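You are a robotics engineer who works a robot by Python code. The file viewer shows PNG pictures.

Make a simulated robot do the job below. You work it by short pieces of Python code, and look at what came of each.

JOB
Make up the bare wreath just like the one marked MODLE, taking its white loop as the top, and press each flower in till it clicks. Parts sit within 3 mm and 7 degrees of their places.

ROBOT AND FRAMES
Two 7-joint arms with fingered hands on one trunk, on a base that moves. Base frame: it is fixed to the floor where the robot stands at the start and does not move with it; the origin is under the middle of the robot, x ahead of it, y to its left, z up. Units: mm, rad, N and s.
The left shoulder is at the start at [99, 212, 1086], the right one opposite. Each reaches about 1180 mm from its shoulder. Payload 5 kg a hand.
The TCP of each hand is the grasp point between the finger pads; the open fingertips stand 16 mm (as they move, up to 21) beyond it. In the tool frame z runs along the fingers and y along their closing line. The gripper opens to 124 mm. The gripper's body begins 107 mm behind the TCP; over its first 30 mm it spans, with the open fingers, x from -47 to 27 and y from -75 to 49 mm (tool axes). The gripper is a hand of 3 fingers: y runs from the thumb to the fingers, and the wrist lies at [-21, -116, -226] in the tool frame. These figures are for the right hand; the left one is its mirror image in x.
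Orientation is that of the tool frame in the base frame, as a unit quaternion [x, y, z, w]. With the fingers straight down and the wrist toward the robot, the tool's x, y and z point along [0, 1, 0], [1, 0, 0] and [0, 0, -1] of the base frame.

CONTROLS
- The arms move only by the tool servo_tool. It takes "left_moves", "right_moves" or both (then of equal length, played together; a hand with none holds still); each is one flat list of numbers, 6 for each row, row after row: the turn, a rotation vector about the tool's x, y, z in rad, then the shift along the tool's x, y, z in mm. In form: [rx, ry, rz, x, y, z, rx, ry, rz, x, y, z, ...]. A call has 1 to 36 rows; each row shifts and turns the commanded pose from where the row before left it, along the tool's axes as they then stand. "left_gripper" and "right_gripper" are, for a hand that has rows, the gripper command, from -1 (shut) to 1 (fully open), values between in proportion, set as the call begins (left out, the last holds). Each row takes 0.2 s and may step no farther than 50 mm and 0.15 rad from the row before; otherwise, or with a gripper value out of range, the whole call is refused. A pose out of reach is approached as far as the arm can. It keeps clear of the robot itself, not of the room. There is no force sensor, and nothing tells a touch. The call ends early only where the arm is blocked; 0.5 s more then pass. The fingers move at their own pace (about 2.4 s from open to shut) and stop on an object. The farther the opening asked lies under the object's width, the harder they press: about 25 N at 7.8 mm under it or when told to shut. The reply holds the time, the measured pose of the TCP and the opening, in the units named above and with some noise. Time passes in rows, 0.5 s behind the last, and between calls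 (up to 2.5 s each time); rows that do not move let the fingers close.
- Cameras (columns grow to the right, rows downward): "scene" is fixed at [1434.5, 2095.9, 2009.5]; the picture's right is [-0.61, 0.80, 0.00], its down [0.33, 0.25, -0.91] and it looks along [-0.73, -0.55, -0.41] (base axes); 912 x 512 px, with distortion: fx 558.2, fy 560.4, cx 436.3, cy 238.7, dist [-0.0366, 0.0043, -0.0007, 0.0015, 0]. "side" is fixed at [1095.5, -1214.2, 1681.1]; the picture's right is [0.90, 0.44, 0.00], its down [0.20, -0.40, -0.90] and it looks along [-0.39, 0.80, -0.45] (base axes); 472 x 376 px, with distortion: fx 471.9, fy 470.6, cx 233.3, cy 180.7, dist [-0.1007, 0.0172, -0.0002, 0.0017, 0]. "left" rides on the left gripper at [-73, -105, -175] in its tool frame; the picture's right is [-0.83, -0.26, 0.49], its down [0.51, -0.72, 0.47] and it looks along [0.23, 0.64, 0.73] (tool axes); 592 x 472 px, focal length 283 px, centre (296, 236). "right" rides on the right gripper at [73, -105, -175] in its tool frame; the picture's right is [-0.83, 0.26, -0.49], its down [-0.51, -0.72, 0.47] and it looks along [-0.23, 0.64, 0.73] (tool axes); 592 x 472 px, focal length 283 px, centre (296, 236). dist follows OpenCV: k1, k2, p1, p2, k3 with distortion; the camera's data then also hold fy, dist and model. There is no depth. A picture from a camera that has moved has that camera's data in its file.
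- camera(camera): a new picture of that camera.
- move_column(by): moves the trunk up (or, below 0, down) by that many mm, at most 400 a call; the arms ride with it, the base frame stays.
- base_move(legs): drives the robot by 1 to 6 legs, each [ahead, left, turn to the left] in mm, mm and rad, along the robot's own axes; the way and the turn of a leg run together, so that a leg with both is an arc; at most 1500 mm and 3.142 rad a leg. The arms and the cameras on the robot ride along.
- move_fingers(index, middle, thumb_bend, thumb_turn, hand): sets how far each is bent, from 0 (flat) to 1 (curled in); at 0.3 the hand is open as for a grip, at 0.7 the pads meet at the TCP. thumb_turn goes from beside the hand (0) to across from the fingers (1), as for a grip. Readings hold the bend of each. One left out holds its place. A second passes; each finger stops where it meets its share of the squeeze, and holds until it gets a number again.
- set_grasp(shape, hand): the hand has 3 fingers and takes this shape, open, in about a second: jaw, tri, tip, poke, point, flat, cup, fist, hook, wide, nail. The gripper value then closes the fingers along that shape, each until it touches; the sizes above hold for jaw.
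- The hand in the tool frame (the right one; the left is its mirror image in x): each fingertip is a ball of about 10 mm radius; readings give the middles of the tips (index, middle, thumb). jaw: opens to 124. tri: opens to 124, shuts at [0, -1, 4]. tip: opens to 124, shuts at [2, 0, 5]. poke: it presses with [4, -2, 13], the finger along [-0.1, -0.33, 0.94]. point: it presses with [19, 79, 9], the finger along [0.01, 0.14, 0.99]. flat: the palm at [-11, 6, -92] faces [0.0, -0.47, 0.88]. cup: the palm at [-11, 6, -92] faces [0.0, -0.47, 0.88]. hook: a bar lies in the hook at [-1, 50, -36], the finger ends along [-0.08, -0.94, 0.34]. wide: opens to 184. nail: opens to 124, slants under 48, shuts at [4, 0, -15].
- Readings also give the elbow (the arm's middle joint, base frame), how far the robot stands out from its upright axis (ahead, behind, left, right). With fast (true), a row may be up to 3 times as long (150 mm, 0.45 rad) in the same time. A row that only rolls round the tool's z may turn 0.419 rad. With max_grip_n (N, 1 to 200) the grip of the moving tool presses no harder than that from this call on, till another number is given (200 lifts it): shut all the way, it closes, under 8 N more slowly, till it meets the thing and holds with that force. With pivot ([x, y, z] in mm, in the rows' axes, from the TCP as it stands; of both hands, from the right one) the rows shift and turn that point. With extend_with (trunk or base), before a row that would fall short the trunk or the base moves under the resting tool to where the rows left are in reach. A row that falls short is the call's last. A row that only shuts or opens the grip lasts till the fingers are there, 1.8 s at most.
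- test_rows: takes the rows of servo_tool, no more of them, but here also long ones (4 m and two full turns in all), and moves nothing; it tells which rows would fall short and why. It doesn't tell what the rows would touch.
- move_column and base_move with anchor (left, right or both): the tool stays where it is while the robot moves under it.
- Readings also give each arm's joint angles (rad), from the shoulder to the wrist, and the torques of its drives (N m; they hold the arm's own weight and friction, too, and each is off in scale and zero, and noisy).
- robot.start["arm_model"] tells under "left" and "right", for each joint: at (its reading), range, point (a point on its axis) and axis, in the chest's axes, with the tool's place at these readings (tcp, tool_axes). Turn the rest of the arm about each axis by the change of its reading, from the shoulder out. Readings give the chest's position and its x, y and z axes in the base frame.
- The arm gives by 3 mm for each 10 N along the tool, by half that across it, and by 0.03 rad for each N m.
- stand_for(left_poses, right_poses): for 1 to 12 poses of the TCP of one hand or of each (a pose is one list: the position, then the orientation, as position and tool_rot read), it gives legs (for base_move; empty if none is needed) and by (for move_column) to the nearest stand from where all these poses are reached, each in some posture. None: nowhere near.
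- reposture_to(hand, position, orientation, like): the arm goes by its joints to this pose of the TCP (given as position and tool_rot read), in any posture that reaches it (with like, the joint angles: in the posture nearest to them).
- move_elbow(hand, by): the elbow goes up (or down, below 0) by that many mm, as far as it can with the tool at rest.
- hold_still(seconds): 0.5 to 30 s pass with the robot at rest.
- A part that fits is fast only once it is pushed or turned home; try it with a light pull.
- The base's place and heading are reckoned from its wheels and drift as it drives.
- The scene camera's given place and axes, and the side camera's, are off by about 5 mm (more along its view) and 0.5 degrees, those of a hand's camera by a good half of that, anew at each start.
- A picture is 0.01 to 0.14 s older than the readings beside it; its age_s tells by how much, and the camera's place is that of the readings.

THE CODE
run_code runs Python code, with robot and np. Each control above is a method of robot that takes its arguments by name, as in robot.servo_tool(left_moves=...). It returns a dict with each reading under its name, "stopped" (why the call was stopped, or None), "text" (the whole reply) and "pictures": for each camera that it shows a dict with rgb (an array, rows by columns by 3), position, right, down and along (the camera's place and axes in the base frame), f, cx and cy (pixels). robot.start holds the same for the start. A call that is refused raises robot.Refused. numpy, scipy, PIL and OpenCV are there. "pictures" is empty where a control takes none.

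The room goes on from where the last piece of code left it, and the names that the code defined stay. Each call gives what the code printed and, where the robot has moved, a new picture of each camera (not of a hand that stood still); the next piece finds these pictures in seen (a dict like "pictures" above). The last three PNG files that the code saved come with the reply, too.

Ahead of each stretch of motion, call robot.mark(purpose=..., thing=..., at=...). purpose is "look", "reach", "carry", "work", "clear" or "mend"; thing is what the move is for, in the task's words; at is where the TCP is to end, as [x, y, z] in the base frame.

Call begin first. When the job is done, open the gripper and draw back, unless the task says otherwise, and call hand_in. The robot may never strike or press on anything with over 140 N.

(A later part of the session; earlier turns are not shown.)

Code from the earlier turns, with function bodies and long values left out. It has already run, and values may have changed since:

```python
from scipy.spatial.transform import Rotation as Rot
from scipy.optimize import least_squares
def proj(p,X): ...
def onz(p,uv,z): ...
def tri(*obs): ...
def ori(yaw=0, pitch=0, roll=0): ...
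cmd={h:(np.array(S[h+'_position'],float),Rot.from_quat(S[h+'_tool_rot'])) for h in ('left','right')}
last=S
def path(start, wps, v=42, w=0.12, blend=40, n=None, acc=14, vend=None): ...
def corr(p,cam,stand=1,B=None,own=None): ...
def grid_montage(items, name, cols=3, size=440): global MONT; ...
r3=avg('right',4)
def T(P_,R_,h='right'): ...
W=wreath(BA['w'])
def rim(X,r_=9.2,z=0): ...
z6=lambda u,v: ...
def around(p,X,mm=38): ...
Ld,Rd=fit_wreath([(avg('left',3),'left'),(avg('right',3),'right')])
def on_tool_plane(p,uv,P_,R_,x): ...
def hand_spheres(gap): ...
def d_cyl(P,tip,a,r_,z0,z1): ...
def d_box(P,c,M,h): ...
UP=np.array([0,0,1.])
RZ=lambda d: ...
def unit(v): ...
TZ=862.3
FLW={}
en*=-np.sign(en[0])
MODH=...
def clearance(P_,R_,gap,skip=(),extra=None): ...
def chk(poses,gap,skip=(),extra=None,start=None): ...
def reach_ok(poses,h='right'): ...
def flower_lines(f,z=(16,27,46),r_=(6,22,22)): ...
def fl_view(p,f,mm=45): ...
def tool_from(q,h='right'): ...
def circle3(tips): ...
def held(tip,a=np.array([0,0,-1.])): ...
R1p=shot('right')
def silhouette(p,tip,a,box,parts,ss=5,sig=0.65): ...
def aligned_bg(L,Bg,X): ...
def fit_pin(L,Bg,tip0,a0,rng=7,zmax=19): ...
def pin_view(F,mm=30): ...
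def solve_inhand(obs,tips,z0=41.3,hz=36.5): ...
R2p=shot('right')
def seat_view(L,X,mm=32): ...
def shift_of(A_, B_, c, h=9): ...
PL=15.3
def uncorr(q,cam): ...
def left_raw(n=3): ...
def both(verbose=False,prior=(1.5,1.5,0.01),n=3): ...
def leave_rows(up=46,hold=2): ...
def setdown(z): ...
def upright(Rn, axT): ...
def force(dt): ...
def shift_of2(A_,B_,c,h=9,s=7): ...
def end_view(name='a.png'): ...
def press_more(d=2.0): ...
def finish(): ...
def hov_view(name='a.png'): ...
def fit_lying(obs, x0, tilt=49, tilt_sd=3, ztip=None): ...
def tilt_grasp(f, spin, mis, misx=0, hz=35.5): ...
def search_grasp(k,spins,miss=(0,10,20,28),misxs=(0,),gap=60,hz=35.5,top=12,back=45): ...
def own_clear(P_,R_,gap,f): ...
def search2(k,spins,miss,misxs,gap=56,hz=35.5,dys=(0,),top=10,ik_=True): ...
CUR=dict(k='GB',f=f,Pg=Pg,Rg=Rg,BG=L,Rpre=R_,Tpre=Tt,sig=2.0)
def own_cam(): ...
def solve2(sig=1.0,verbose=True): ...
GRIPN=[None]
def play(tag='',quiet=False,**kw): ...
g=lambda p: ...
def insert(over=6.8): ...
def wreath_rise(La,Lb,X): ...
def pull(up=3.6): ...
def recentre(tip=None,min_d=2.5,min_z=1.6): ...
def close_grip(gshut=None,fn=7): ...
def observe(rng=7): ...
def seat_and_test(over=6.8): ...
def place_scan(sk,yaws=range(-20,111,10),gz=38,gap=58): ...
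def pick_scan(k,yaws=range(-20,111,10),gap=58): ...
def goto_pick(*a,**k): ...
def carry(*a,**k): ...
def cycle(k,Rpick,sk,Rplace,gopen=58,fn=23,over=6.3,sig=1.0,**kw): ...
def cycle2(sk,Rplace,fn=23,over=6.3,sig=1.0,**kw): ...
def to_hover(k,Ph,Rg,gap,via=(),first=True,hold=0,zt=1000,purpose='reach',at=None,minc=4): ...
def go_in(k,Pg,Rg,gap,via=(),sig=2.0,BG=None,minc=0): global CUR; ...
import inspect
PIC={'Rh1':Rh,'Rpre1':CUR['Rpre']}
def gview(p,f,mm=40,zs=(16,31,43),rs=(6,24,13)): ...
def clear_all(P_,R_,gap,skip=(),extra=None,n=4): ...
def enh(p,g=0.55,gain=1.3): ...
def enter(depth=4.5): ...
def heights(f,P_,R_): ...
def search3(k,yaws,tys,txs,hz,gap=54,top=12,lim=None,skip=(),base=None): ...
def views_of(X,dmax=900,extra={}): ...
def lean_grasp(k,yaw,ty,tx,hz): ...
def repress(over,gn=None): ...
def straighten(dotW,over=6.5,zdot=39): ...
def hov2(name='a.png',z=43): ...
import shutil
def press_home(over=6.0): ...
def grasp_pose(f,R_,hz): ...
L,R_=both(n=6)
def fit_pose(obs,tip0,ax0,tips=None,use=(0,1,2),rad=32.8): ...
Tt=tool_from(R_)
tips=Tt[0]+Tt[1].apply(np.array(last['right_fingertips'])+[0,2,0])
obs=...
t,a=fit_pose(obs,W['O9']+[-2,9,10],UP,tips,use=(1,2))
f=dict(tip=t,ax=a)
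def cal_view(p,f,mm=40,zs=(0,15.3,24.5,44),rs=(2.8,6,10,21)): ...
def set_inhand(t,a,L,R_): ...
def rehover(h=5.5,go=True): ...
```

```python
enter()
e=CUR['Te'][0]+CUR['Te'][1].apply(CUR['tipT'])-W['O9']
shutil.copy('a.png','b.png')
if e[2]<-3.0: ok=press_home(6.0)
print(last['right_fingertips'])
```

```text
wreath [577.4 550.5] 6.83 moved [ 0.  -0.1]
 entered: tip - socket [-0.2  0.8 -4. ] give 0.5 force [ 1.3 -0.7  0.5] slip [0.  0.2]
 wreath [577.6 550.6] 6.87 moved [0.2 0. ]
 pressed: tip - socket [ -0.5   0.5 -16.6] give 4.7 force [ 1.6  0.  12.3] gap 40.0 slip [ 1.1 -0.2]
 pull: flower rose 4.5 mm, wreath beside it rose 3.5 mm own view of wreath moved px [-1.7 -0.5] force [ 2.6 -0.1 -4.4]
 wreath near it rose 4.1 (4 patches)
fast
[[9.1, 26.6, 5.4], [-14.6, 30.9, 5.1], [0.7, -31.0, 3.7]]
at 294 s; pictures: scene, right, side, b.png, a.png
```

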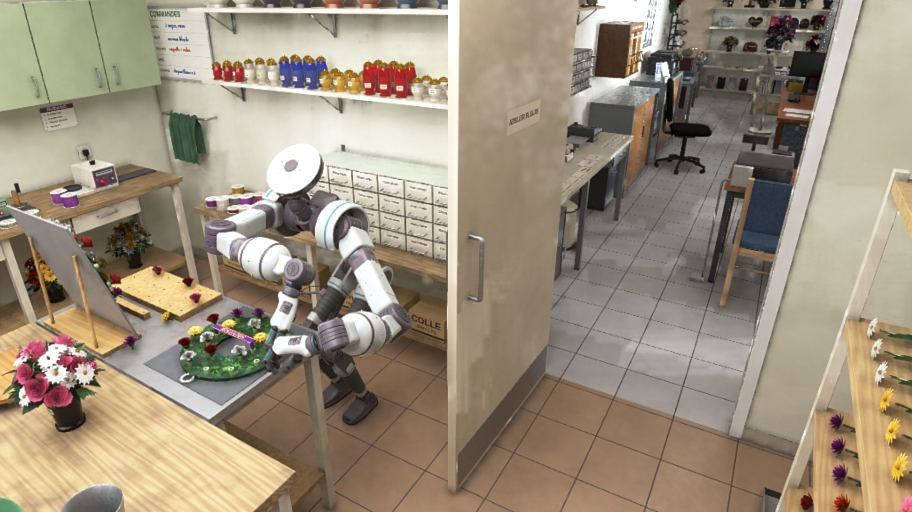

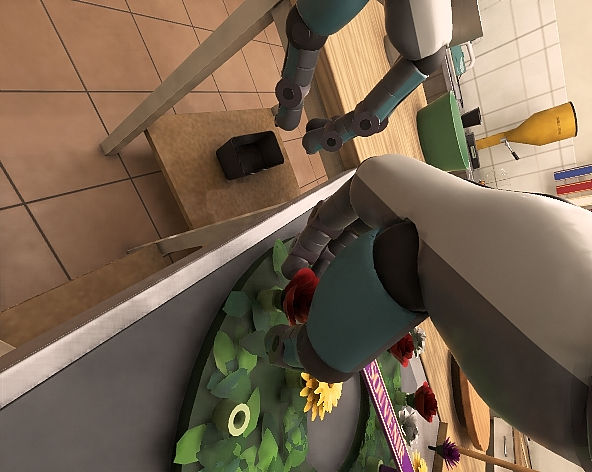

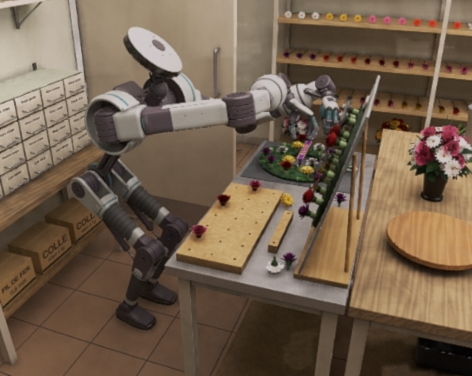

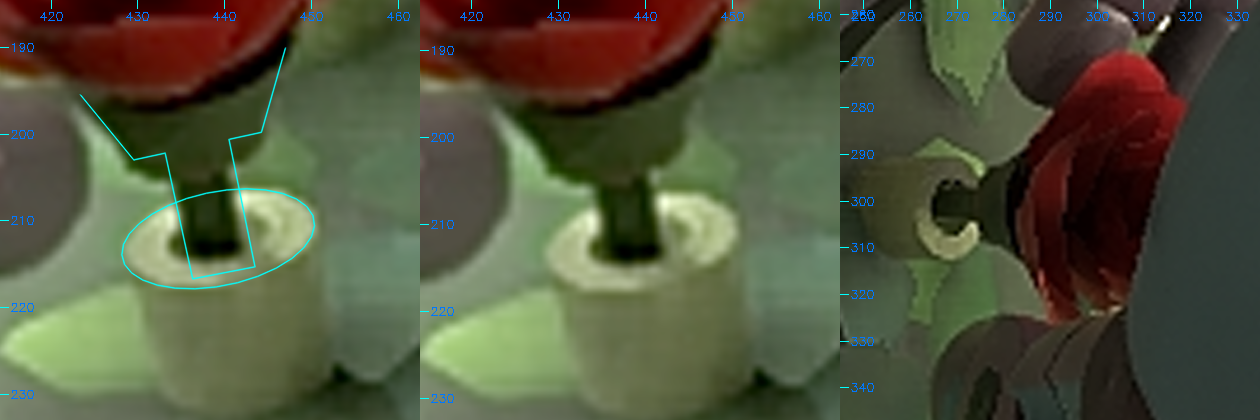

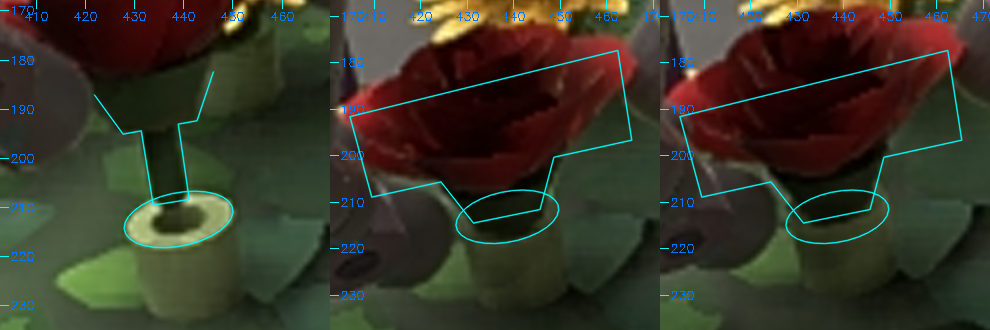

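```python
Lb_=PIC['LBG']
def side_prof(p,tip,mm=42):
    v=unit(tip-p['position']);e=unit(np.cross(v,UP))
    pts=[tip+UP*z+e*s for z in (25,30,35,40,45) for s in(-23,23)]
    return around(enh(p,.6,1.3),tip+UP*28,mm)+(proj(p,pts[:8]),proj(p,pts[8:]))
items=[side_prof(Lb_,W[k]-UP*PL) for k in('O6','O5','I5','I4','I1')]+[side_prof(Lb_,FLW['PA']['tip']),side_prof(Rd,FLW['PA']['tip']),side_prof(R1p,FLW['PA']['tip'])]
grid_montage(items,'a.png',cols=4,size=380)
for lim in(2.5,4):
    o=search3('PA',range(-30,41,10),range(-9,10,3),(-2,0,2),34,gap=56,lim=lim,top=5)
V=views_of(FLW['PB']['tip']+FLW['PB']['ax']*30,dmax=700)
grid_montage([cal_view(enh(p),FLW['PB'],50) for p in V.values()],'b.png',cols=4,size=380)
```

```text
(5.6, 'easel', 0, -3, -2, [33.3, 35.2, 32.8]) tilt 4 ik 0.0 mg 0.64
(5.2, 'easel', -10, -3, -2, [33.3, 35.2, 32.8]) tilt 4 ik 0.0 mg 0.61
(5.0, 'easel', 0, -3, 0, [33.1, 34.9, 34.8]) tilt 3 ik 0.0 mg 0.64
(4.5, 'easel', -10, -3, 0, [33.1, 34.9, 34.8]) tilt 3 ik 0.0 mg 0.61
(4.1, 'easel', -20, -3, -2, [33.3, 35.2, 32.8]) tilt 4 ik 0.0 mg 0.60
(12.7, 'easel', 0, -6, -2, [32.5, 35.6, 32.4]) tilt 6 ik 0.0 mg 0.63
(12.2, 'easel', 0, -6, 0, [32.5, 35.5, 34.6]) tilt 6 ik 0.0 mg 0.63
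(11.7, 'easel', -10, -6, -2, [32.5, 35.6, 32.4]) tilt 6 ik 0.0 mg 0.60
(11.3, 'easel', 10, -6, -2, [32.5, 35.6, 32.4]) tilt 6 ik 0.0 mg 0.67
(11.2, 'easel', -10, -6, 0, [32.5, 35.5, 34.6]) tilt 6 ik 0.0 mg 0.60
   r0 [ 581.  -26. 1301.] d 473 [260. 317.] dir [0.38, -0.26, -0.89] False
   m1 [ 391.   69. 1227.] d 552 [245. 337.] dir [0.67, -0.39, -0.63] False
   Rp_ [ 650. -195. 1087.] d 239 [420. 444.] dir [0.47, 0.2, -0.86] True
   Rg_ [ 374.  308. 1156.] d 659 [547. 434.] dir [0.59, -0.69, -0.42] True
   Rh1 [ 412. -131. 1101.] d 414 [239. 238.] dir [0.85, -0.04, -0.53] True
   Rpre1 [ 468.  -90. 1075.] d 357 [269. 227.] dir [0.83, -0.16, -0.54] True
at 294 s; pictures: a.png, b.png
```

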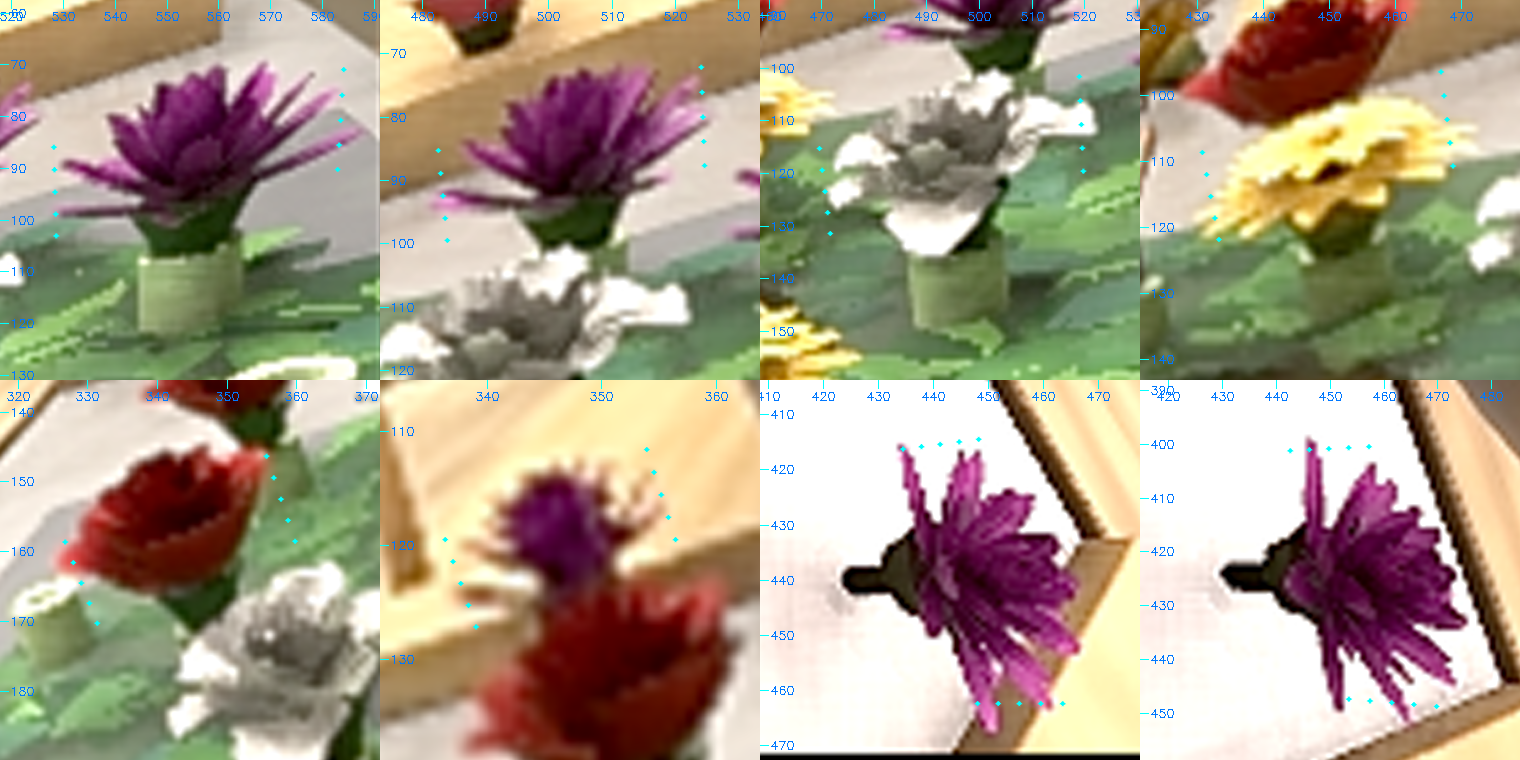

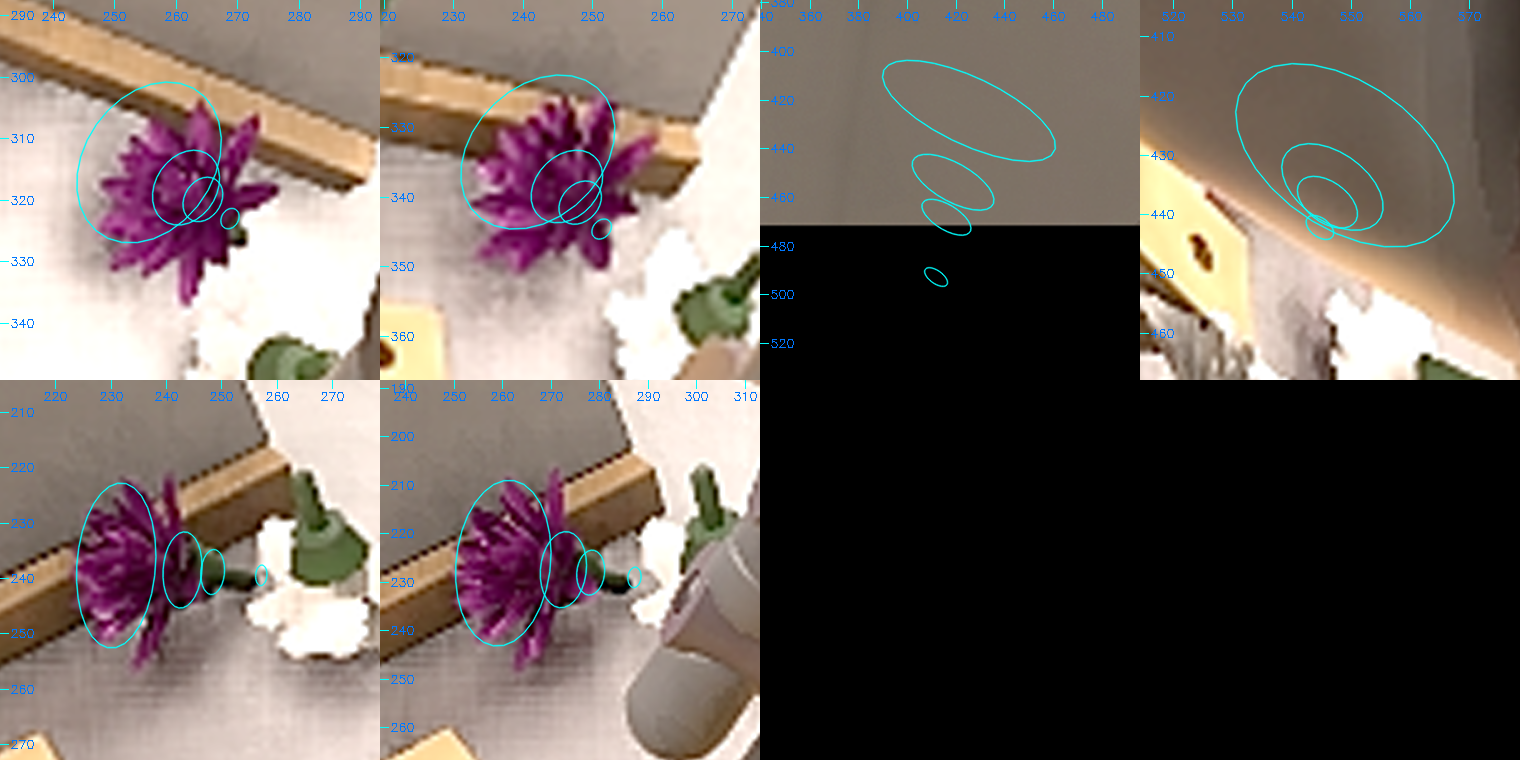

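```python
Pg,Rg=lean_grasp('PA',6,-7,-1,33.3)
print(Pg,heights(FLW['PA'],Pg,Rg),clear_all(Pg,Rg,60,skip=('PA',)))
Ph=Pg+np.array([-2,5,44.])
via=[(np.array([770,330,990.]),Rg)]
pre,top=leave_rows(max(985-cmd['right'][0][2],40),2);st=pre[-1]
pr=pre+path(st,[top]+via+[T(Ph,Rg)],blend=30,acc=24,vend=12)
c=chk(pr[len(pre):],60,start=st);print(len(pr),c,clear_all(Ph,Rg,60))
if c[0]>8:
    finish()
    res=to_hover('PA',Ph,Rg,60,via=via,hold=2,zt=985,at=Pg)
    if res:
        Lh,Rh=res;f=FLW['PA']
        grid_montage([cal_view(enh(p,.7,1.2),f,40,zs=(0,15.3,30,46),rs=(2.8,6,25,3)) for p in (Rh,Lh)],'a.png',cols=2,size=500)
```

```text
[801.9 262.1 899.4] [31.5 35.1 32.7] [(14.2, 'easel'), (21.2, 'easel foot'), (22.3, 'table'), (39.0, 'model')]
20 (20.3, 'easel', 15) [(20.1, 'easel'), (25.1, 'PA'), (44.3, 'model'), (60.6, 'easel foot')]
PA rows 20 leave (31.5, 'table', 0) clear (9.7, 'O9', 0) True flower px [[257.0, 320.0], [277.0, 311.0]]
right at [801.1 266.5 944.3] err [-0.1 -0.2  0.3] rot err(base,deg) [0.39, -0.33, -0.19] gap 61.3 t 299.8 stopped None
[417.1, -93.4, 1118.8] [2.272, 0.45, -1.497, 1.449, 1.028, -1.344, 0.901]
 wreath [578.1 550.1] 6.64 moved [ 0.5 -0.5]
at 300 s; pictures: scene, right, side, a.png
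```

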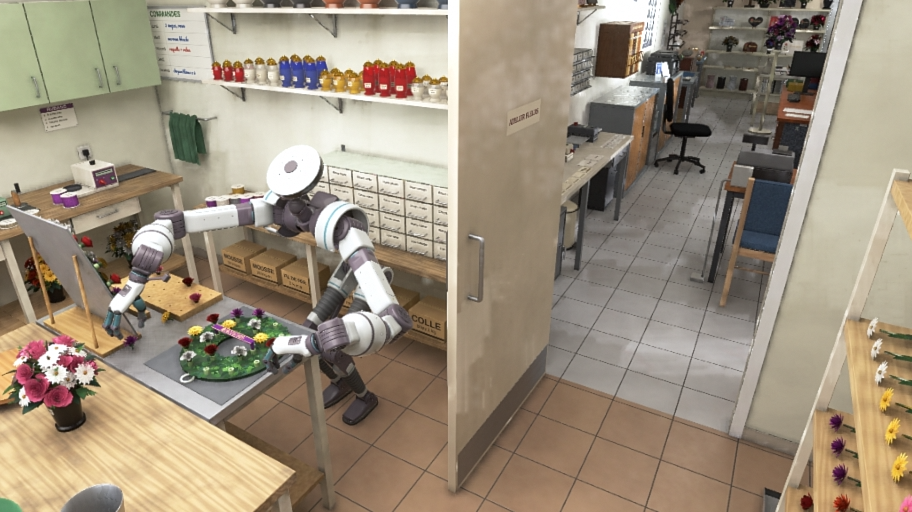

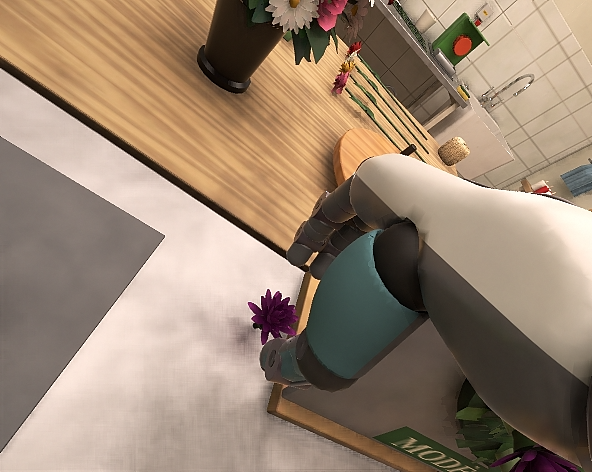

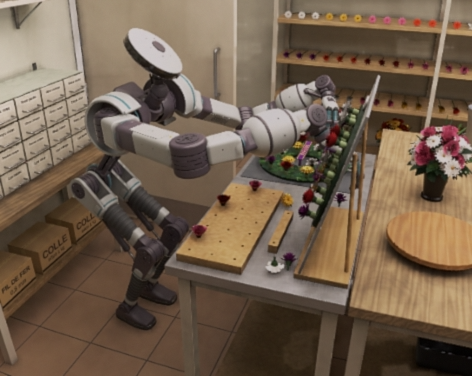

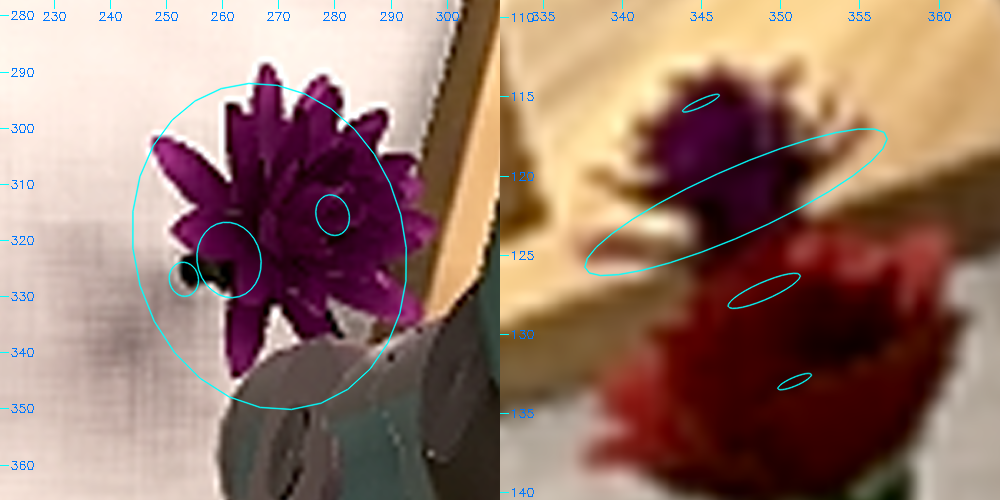

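```python
PIC['PAh']=Rh
X=onz(Rh,(254.8,325.5),TZ+1.5);print(X,onz(Rh,(280.5,314),TZ+46));FLW['PA']['tip'][:2]=0.3*FLW['PA']['tip'][:2]+0.7*X[:2]
Pg,Rg=lean_grasp('PA',6,-7,-1,33.3)
ok=go_in('PA',Pg,Rg,60,sig=1.3,minc=4)
if ok:
    grid_montage([cal_view(enh(CUR['Rpre'],.7,1.2),FLW['PA'],40,zs=(0,15.3,30,46),rs=(2.8,6,25,3))],'a.png',cols=1,size=560)
    Tt=CUR['Tpre'];print(Tt[1].inv().apply(FLW['PA']['tip']+UP*33.3-Tt[0]))
```

```text
[805.7 256.8 863.8] [805.9 257.  908.3]
4 (13.2, 'easel', 3) [16.7, 7.4, 7.0, 7.4]
 wreath [577.8 550. ] 6.68 moved [-0.3 -0. ]
off [ 0.3 -0.2  0.6] finger heights [33.1 34.4 32.7] [[8.2, 40.0, 4.6], [-14.8, 40.0, 5.9], [-0.2, -41.6, 4.1]]
[-4.4  1.5  5. ]
at 301 s; pictures: scene, right, side, a.png
```

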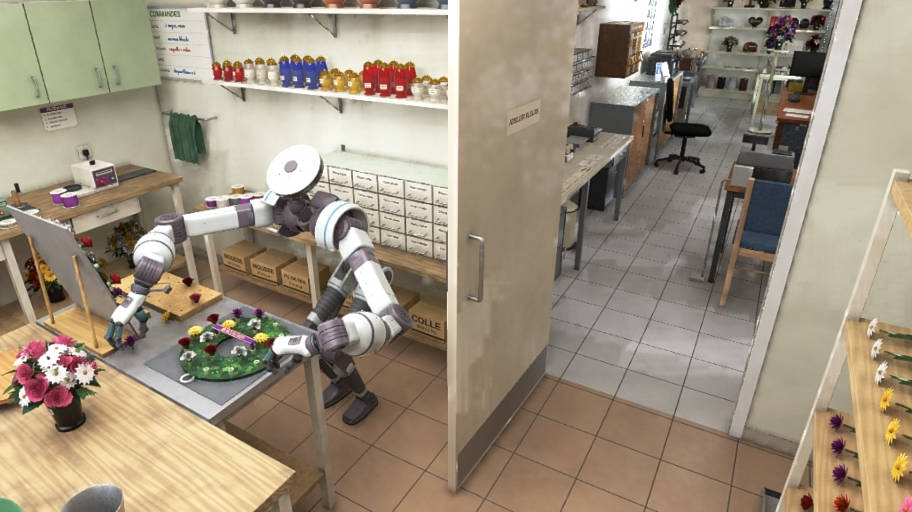

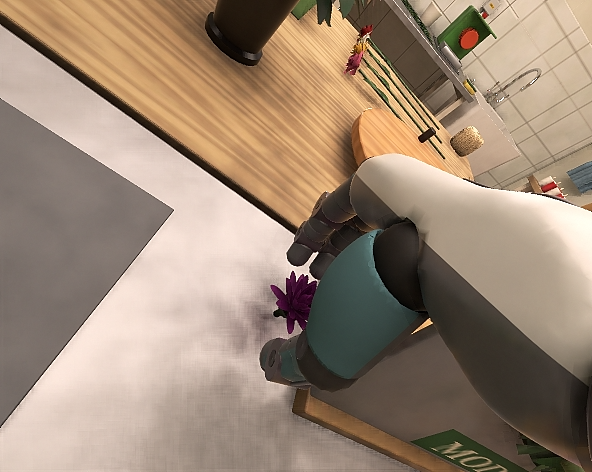

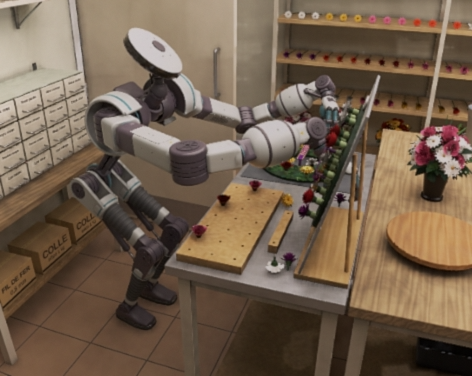

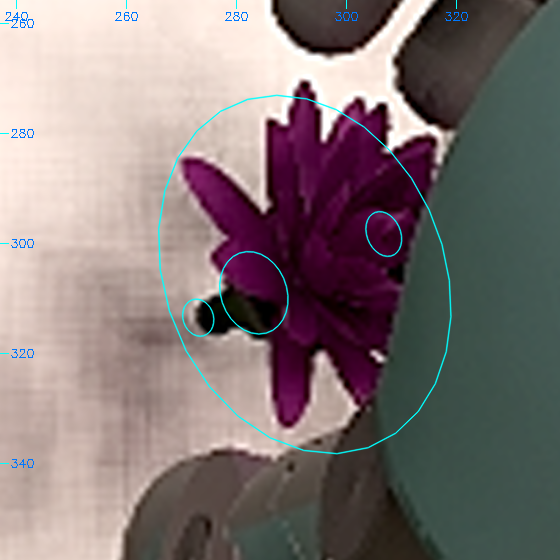

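```python
ok=close_grip(fn=10);print(ok)
sh=shift_of2(CUR['Rpre'],CUR['Rgrip'],(284,305),12);print(sh)
grid_montage([(enh(CUR['Rpre']),(292,303),42),(enh(CUR['Rgrip']),(292,303),42)],'b.png',cols=2,size=450)
if ok and np.linalg.norm(sh)<3:
    c0=cmd['right'];GRIPN[0]=16
    ok=carry('O7',ori(48),via=[(c0[0]+np.array([-10,22,84.]),c0[1])],lift=(4,13,27))
    print(ok,last['right_fingertips'])
    if 'Th' in CUR: hov2()
```

```text
wreath [578. 550.] 6.65 moved [ 0.2 -0.1]
 gap 44.2 circle [-8.1  0.4] 33.3 tip in tool [-0.7  0.9 38.6] tips [[8.3, 29.3, 3.8], [-16.0, 32.7, 4.6], [-0.1, -31.9, 4.1]] t 302.4
 in hand: tip [-1.2  1.  38.7] sd [1.2 1.1 1.3] axis*57 [ -9.7   2.4 -56.4] cost 0.7
 finger heights on flower [34.1 36.2 33.4]
True
[-0.2 -0. ]
O7 rows 20 clear (16.3, 'easel', 0) True
right at [413.2 576.4 935.8] err [ 1.2 -0.1 -2.4] rot err(base,deg) [0.21, -0.14, 0.02] gap 42.2 t 306.7 stopped None
 gap 42.2 elbow [447.3, 73.0, 1138.4] q [2.306, 0.099, -1.491, 2.042, 1.012, -1.435, 1.094]
 wreath [578.2 550.5] 6.61 moved [0.2 0.5]
 pin fit [-1.2  0.1  4.2] q 0.82 visible 10 head shift px [-0.  -0.1]
 in hand: tip [-2.2  1.6 38.8] sd [0.6 0.9 0.7] axis*57 [ -9.    1.3 -56.6] cost 1.3
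 tip - socket [ 0.4 -0.3  5.9] axis*57 [-1.3 -0.5 57.3]
False [[8.7, 29.0, 4.6], [-16.0, 32.7, 4.6], [0.9, -31.7, 2.8]]
at 307 s; pictures: scene, right, side, b.png, a.png
```

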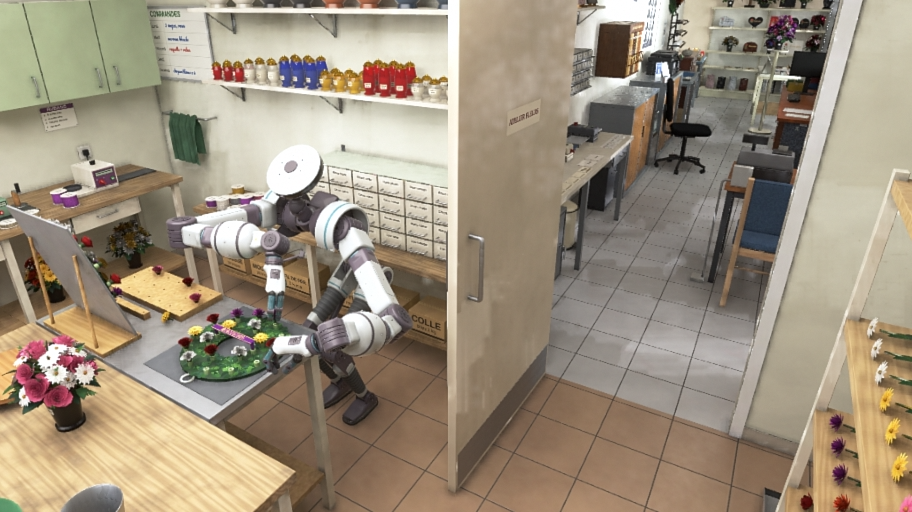

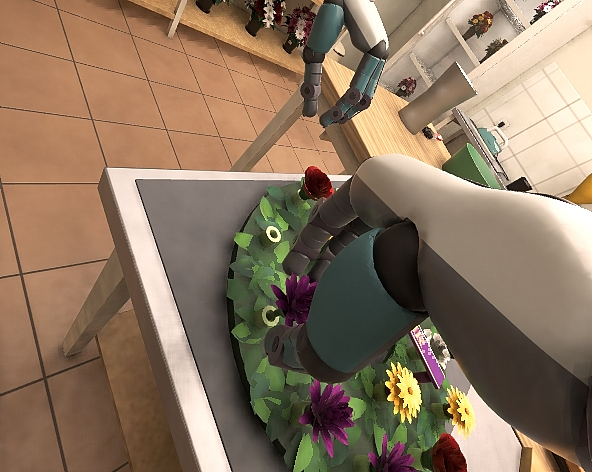

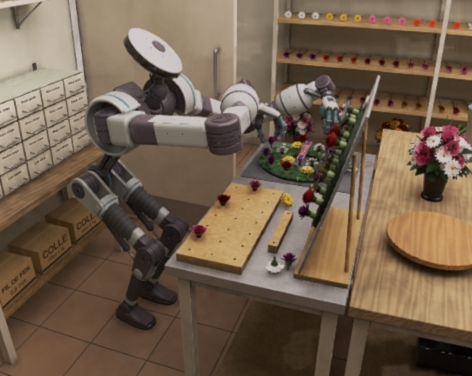

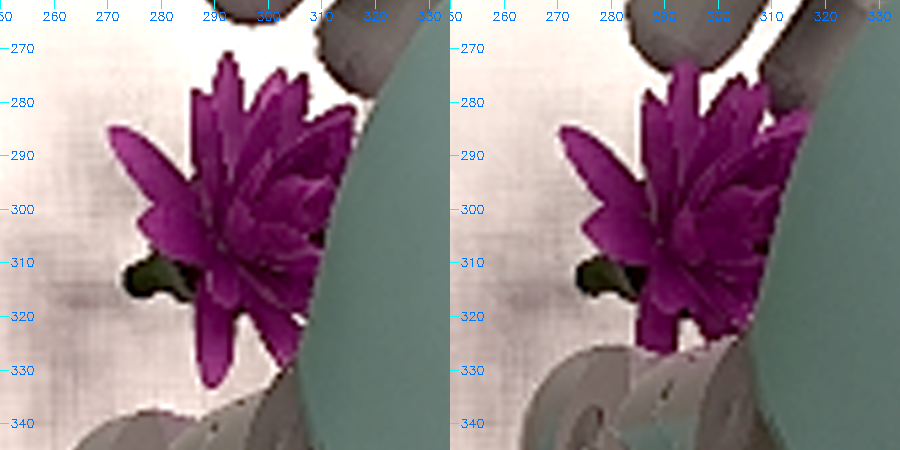

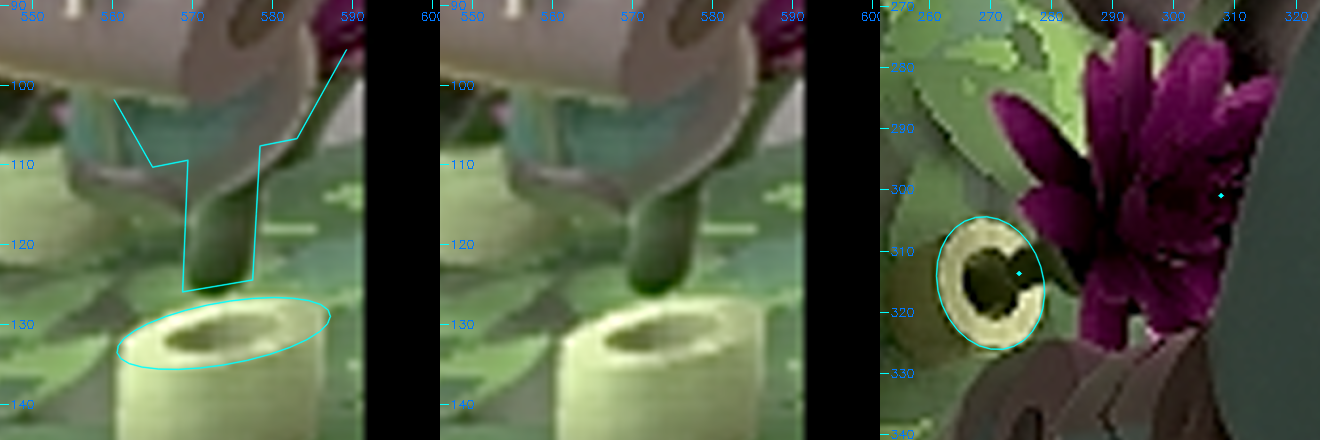

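```python
exec(inspect.getsource(enter).replace('np.radians(2.5)','np.radians(1.2)'))
print(CUR['ax0']*57.3,CUR['axT']*57.3)
CUR['axT']=unit(0.8*CUR['ax0']+0.2*CUR['axT'])
GRIPN[0]=21
enter()
e=CUR['Te'][0]+CUR['Te'][1].apply(CUR['tipT'])-W['O7']
shutil.copy('a.png','b.png')
if e[2]<-3.0: ok=press_home(6.0)
print(last['right_fingertips'])
```

```text
[ -6.6   1.3 -56.9] [ -9.    1.3 -56.6]
 wreath [577.5 550.5] 6.61 moved [-0.6  0. ]
 entered: tip - socket [ 0.6 -0.7 -3. ] give 1.5 force [ 0.   0.5 -1. ] slip [ 0.  -0.3]
[[8.3, 29.2, 4.8], [-15.3, 31.8, 5.1], [1.0, -32.4, 4.2]]
at 308 s; pictures: scene, right, side, a.png, b.png
```

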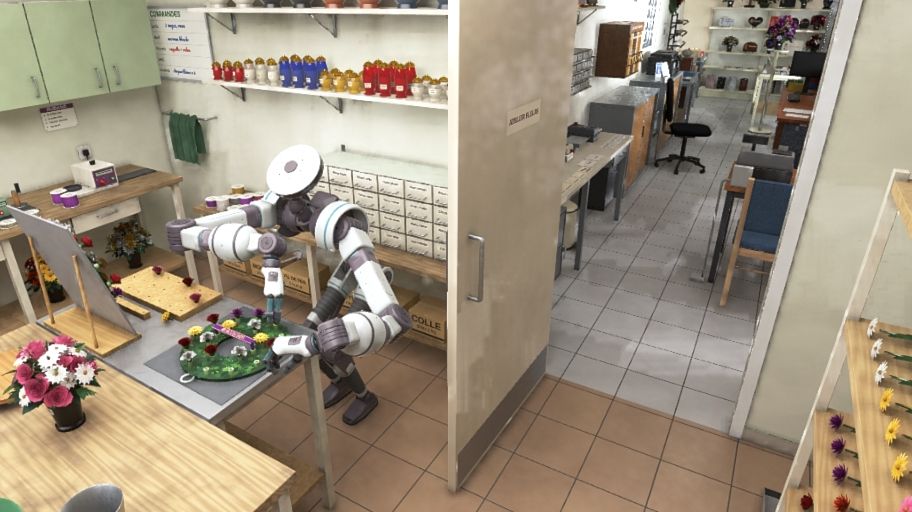

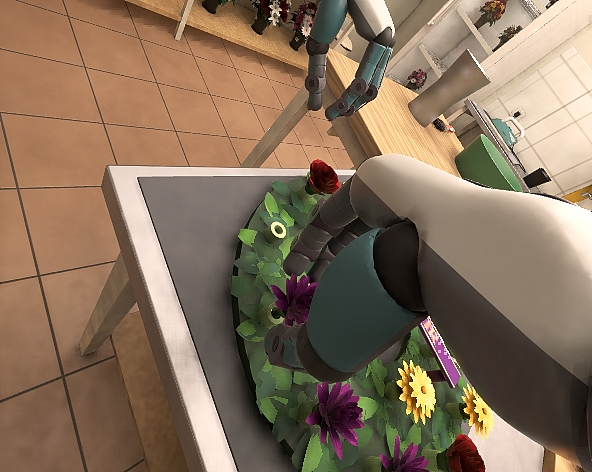

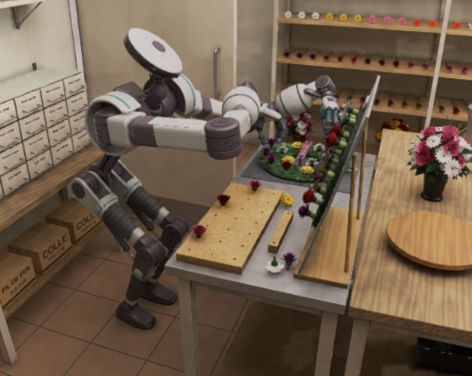

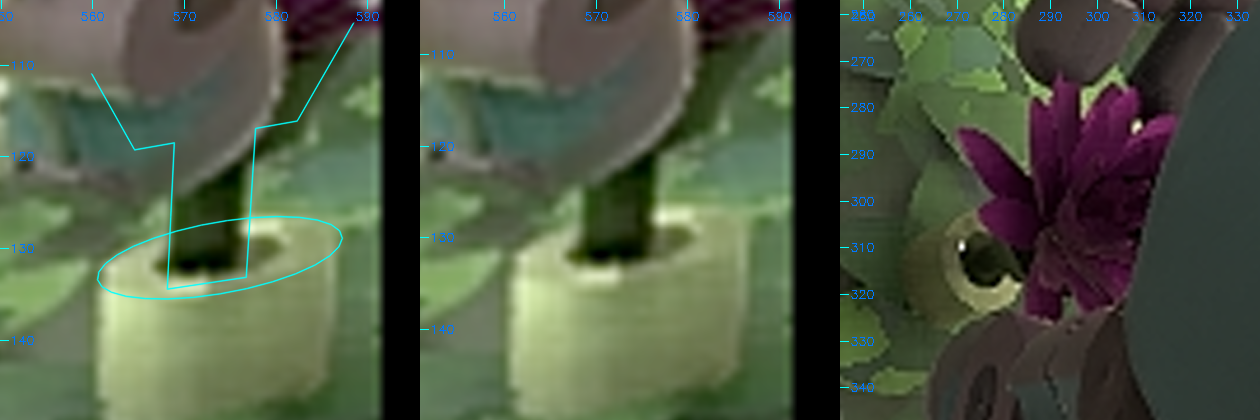

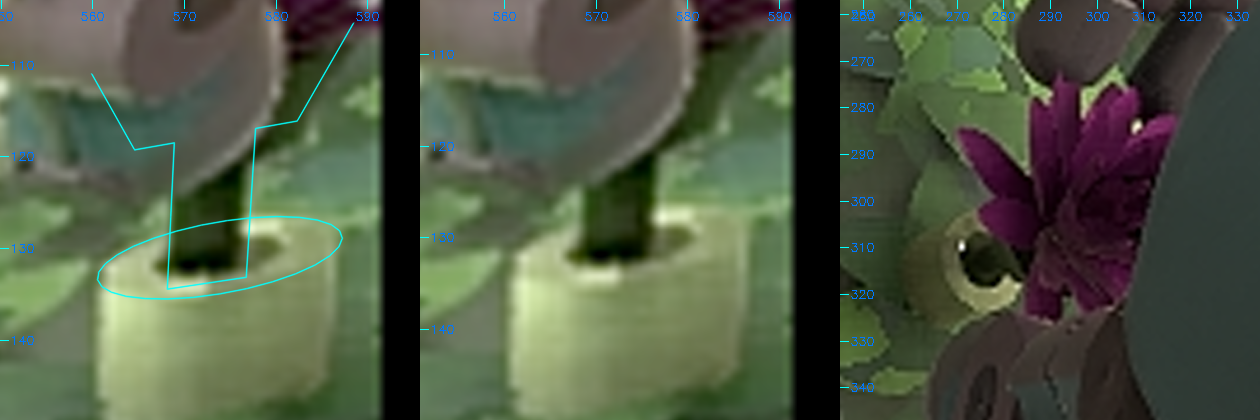

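```python
CUR['zseat']-=0.8
ok=press_home(6.0)
print(last['right_fingertips'])
```

```text
wreath [578.4 550.5] 6.63 moved [ 0.9 -0. ]
 pressed: tip - socket [  0.2   0.  -15.8] give 6.2 force [ 0.6 -0.7 10. ] gap 41.3 slip [ 0.3 -2.2]
 pull: flower rose 3.0 mm, wreath beside it rose 2.3 mm own view of wreath moved px [-2.9 -4.3] force [-0.3 -0.3 -5.2]
 wreath near it rose 2.2 (12 patches)
fast
[[8.3, 29.2, 4.8], [-15.3, 31.8, 5.1], [-0.5, -30.7, 2.5]]
at 310 s; pictures: scene, right, side, a.png
```

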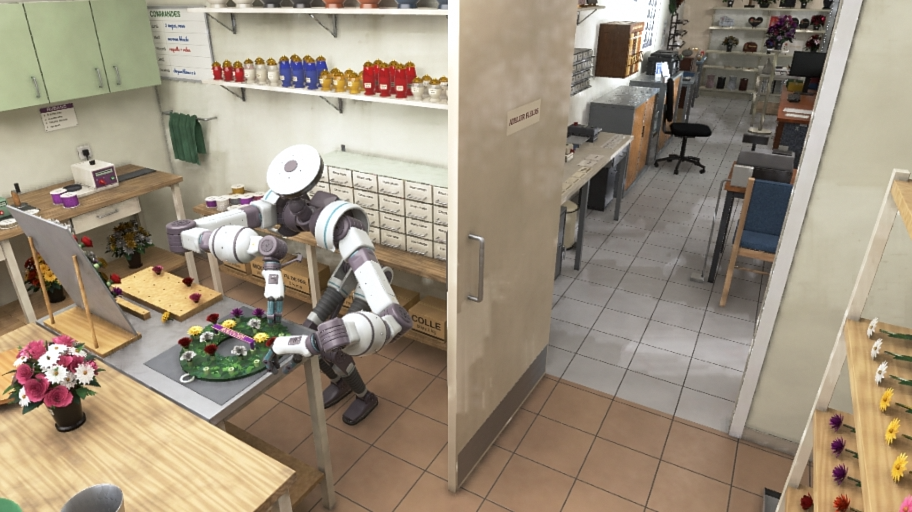

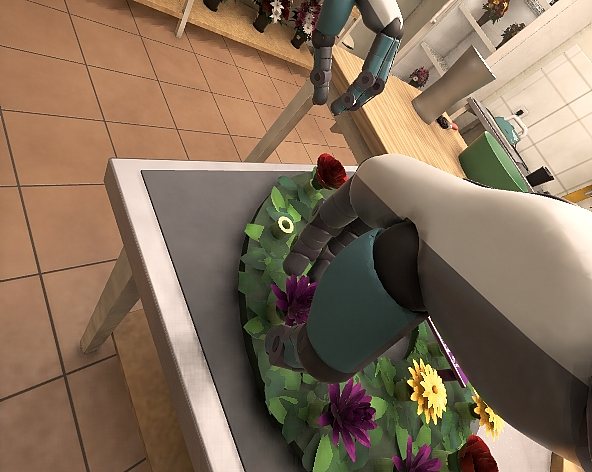

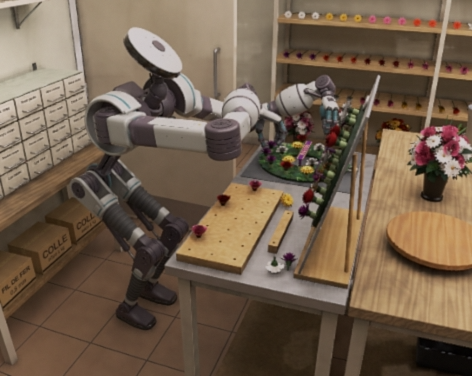

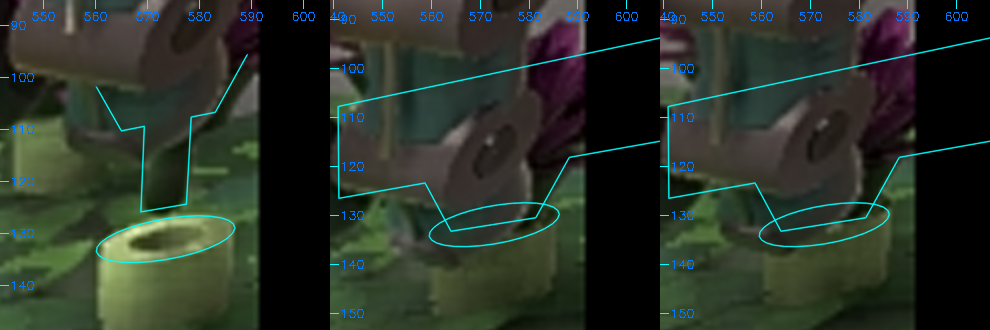

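```python
f=FLW['YL']
def rack_edge(z=888.4,u=99): return [np.array([532.4,-17.6,z])+RZ(6.37)@np.array([u,y,0]) for y in np.linspace(150,239,12)]
ps=[PIC['RAh'],PIC['YAh'],PIC['YAgrip'],PIC['GCpre'],corr(r3,'right'),R2p]
grid_montage([cal_view(enh(p,.7,1.15),f,40,zs=(0,15.3,28.5,39),rs=(2.8,6,23,2.5))+(proj(p,rack_edge()),proj(p,rack_edge(TZ))) for p in ps],'a.png',cols=3,size=500)
```

```text
at 310 s; pictures: a.png
```

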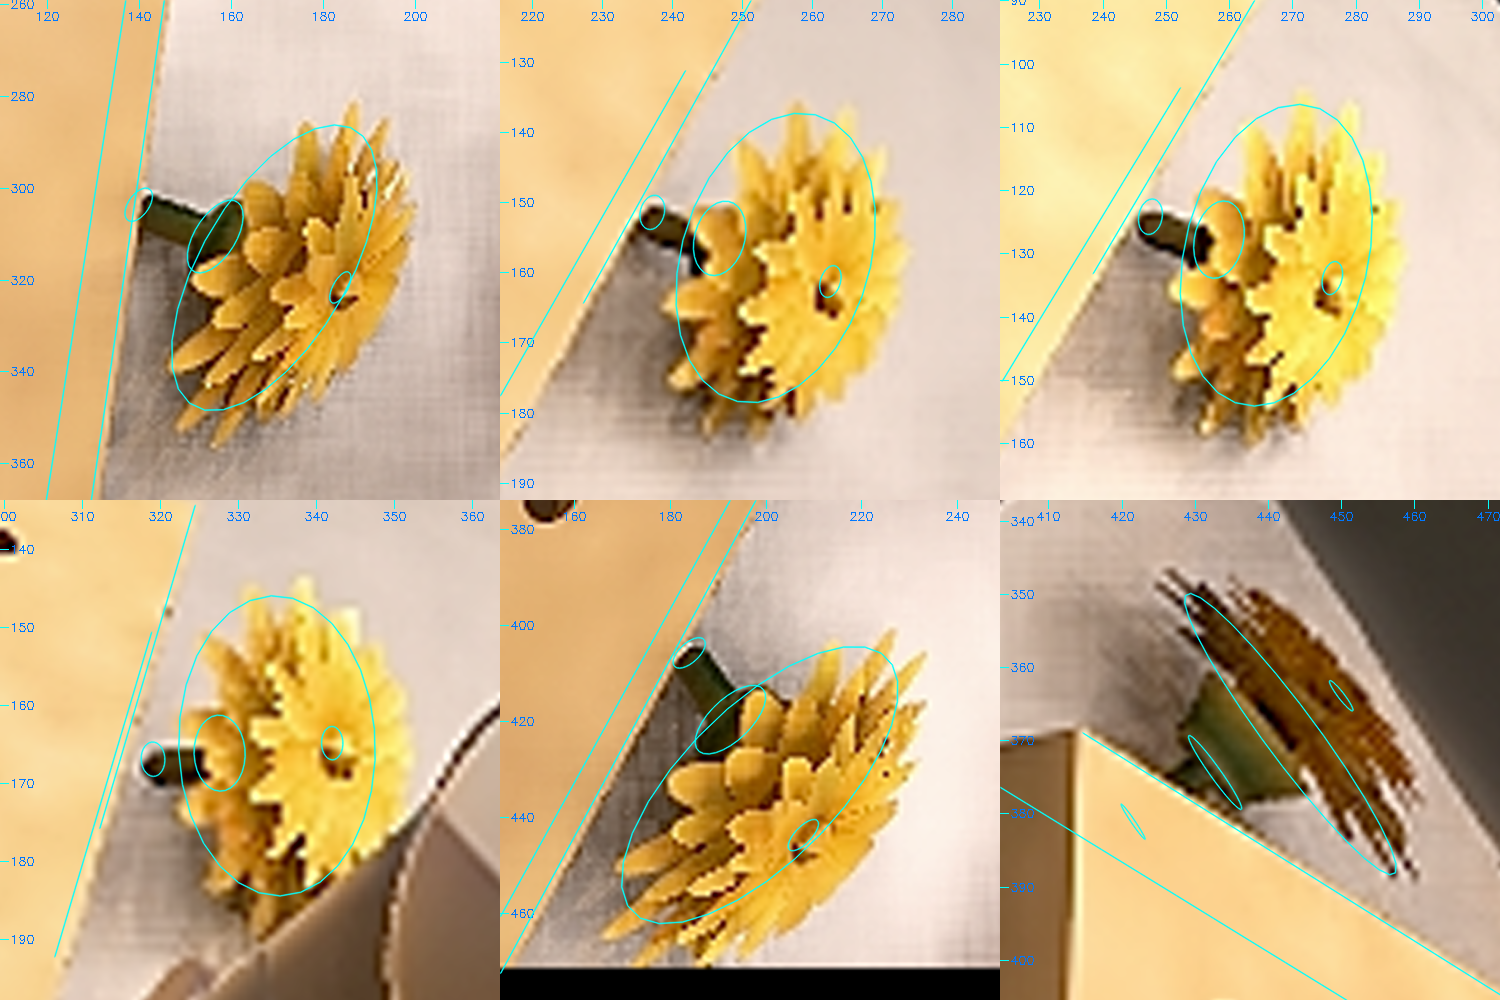

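```python
obs=[(PIC['RAh'],(184.5,323),38.5,1),(PIC['YAh'],(262.5,163.8),38.5,1),(PIC['YAgrip'],(276,136),38.5,1),(PIC['GCpre'],(342.8,166.8),38.5,1.2),(ps[4],(208,445),38.5,2),
(PIC['YAh'],(237.6,152.3),2.5,.8),(PIC['YAgrip'],(248,125.3),2.5,.8),(PIC['GCpre'],(319.5,167.8),2.5,1),(PIC['RAh'],(154,309.3),14,1.2),(R2p,(432,374.5),15.3,1.2)]
t,a=fit_lying(obs,(614.6,194.8,-28),tilt=49,tilt_sd=2,ztip=TZ+1.2)
FLW['YL'].update(tip=t,ax=a)
exec(inspect.getsource(clearance).replace("np.array([99,239,13])","np.array([100.2,239,13.3])"))
o=search3('YL',range(30,91,5),range(-20,1,3),(-6,-3,0,3),28.5,gap=53,lim=8.2,top=14)
```

```text
tip [614.2 193.7 863.5] az -24.3 tilt 51.8 sd [0.4 0.7] [1.8 1.1] head [640.  182.1 885.8] res [-0.5 -0.8 -0.3 -0.7 -0.3  0.  -0.5 -0.1  0.1 -0.4  0.3  0.3  0.4  0.   0.3 -0.3  0.7  1.6  0.3 -0.   1.4]
(-5.3, 'model', 50, -17, 3, [24.7, 32.3, 31.6]) tilt 37 ik 0.0 mg 0.63
(-5.8, 'rack', 50, -14, 0, [25.3, 31.7, 28.6]) tilt 38 ik 0.0 mg 0.69
(-5.8, 'rack', 55, -17, 3, [24.7, 32.3, 31.6]) tilt 36 ik 0.0 mg 0.66
(-6.0, 'rack', 50, -17, 0, [24.6, 32.4, 28.4]) tilt 36 ik 0.0 mg 0.70
(-6.1, 'rack', 45, -17, -3, [24.6, 32.4, 25.1]) tilt 35 ik 0.0 mg 0.73
(-6.2, 'table', 45, -17, 0, [24.6, 32.4, 28.4]) tilt 36 ik 0.0 mg 0.67
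(-6.2, 'table', 45, -14, -3, [25.2, 31.8, 25.3]) tilt 38 ik 0.0 mg 0.74
(-6.3, 'rack', 45, -5, -6, [29.4, 32.2, 24.8]) tilt 45 ik 0.0 mg 0.60
(-6.4, 'table', 45, -2, -6, [30.3, 31.8, 25.2]) tilt 48 ik 0.0 mg 0.54
(-6.4, 'rack', 65, -17, 3, [24.7, 32.3, 31.6]) tilt 35 ik 0.0 mg 0.58
(-6.6, 'table', 45, -11, -3, [26.0, 31.3, 25.7]) tilt 40 ik 0.0 mg 0.71
(-6.7, 'table', 45, -17, 3, [24.7, 32.3, 31.6]) tilt 38 ik 0.0 mg 0.61
(-6.7, 'table', 45, -14, 0, [25.3, 31.7, 28.6]) tilt 39 ik 0.0 mg 0.67
(-6.8, 'rack', 70, -17, 0, [24.6, 32.4, 28.4]) tilt 35 ik 0.0 mg 0.49
at 310 s; pictures: none, as the robot has not moved
```

```python
from scipy.optimize import minimize, differential_evolution
def own2(P_,R_,gap,f,S_=None,z0=24.5,z1=32.5):
    S_=hand_spheres(gap) if S_ is None else S_;P=P_+R_.apply(S_[:,:3])
    return float(np.min(np.minimum(d_cyl(P,f['tip'],f['ax'],23,z0,z1),d_cyl(P,f['tip'],f['ax'],14,15,44))-S_[:,3]))
def parts(P_,R_,S_):
    P=P_+R_.apply(S_[:,:3]);r_=S_[:,3]
    rk=(d_box(P,np.array([532.4,-17.6,875.4]),RZ(6.37),np.array([100.2,239,13.3]))-r_).min()
    tb=(P[:,2]-TZ-r_).min();md=(np.min([d_cyl(P,h,en,25,-45,5) for h in MODH],0)-r_).min()
    return rk,tb,md
f=FLW['YL'];A=upright(Rot.identity(),f['ax']).inv()
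def pose6(x):
    R_=A*ori(x[0])*Rot.from_euler('y',x[1],degrees=True)*Rot.from_euler('x',x[2],degrees=True)
    return f['tip']+f['ax']*x[5]-R_.apply([x[3],x[4],4.5]),R_
def cost(x):
    P_,R_=pose6(x);S_=hand_spheres(x[6]);rk,tb,md=parts(P_,R_,S_);h=heights(f,P_,R_);ow=own2(P_,R_,x[6],f,S_)
    return -min(rk,tb,md-6,ow-1.5)+2*np.maximum(np.abs(h-28.3)-3.6,0).sum()
for b3 in((-4.6,-4.5),(-4.6,-1.5),(-4.6,1)):
    s=differential_evolution(cost,[(30,100),(-22,0),(-8,8),b3,(-3,3),(25,32),(48,56)],seed=1,maxiter=40,popsize=10,tol=1e-3,polish=False)
    P_,R_=pose6(s.x);print(s.x.round(1),'%.1f'%s.fun,np.round(parts(P_,R_,hand_spheres(s.x[6])),1),heights(f,P_,R_),'own %.1f'%own2(P_,R_,s.x[6],f))
```

```text
[ 47.  -15.2  -1.4  -4.6   2.8  28.2  53.6] 5.5 [-5.4 -5.5  0.9] [24.7 31.8 26.7] own 2.5
[ 67.9 -16.2  -2.6  -1.7  -2.5  26.6  48.3] 5.1 [-4.6  1.9  1.5] [24.5 32.  25.4] own -1.3
[ 69.9 -20.6   0.3   0.8  -0.6  28.2  48.4] 5.2 [-1.2  2.   5. ] [24.7 33.8 29.2] own 0.6
at 310 s; pictures: none, as the robot has not moved
```

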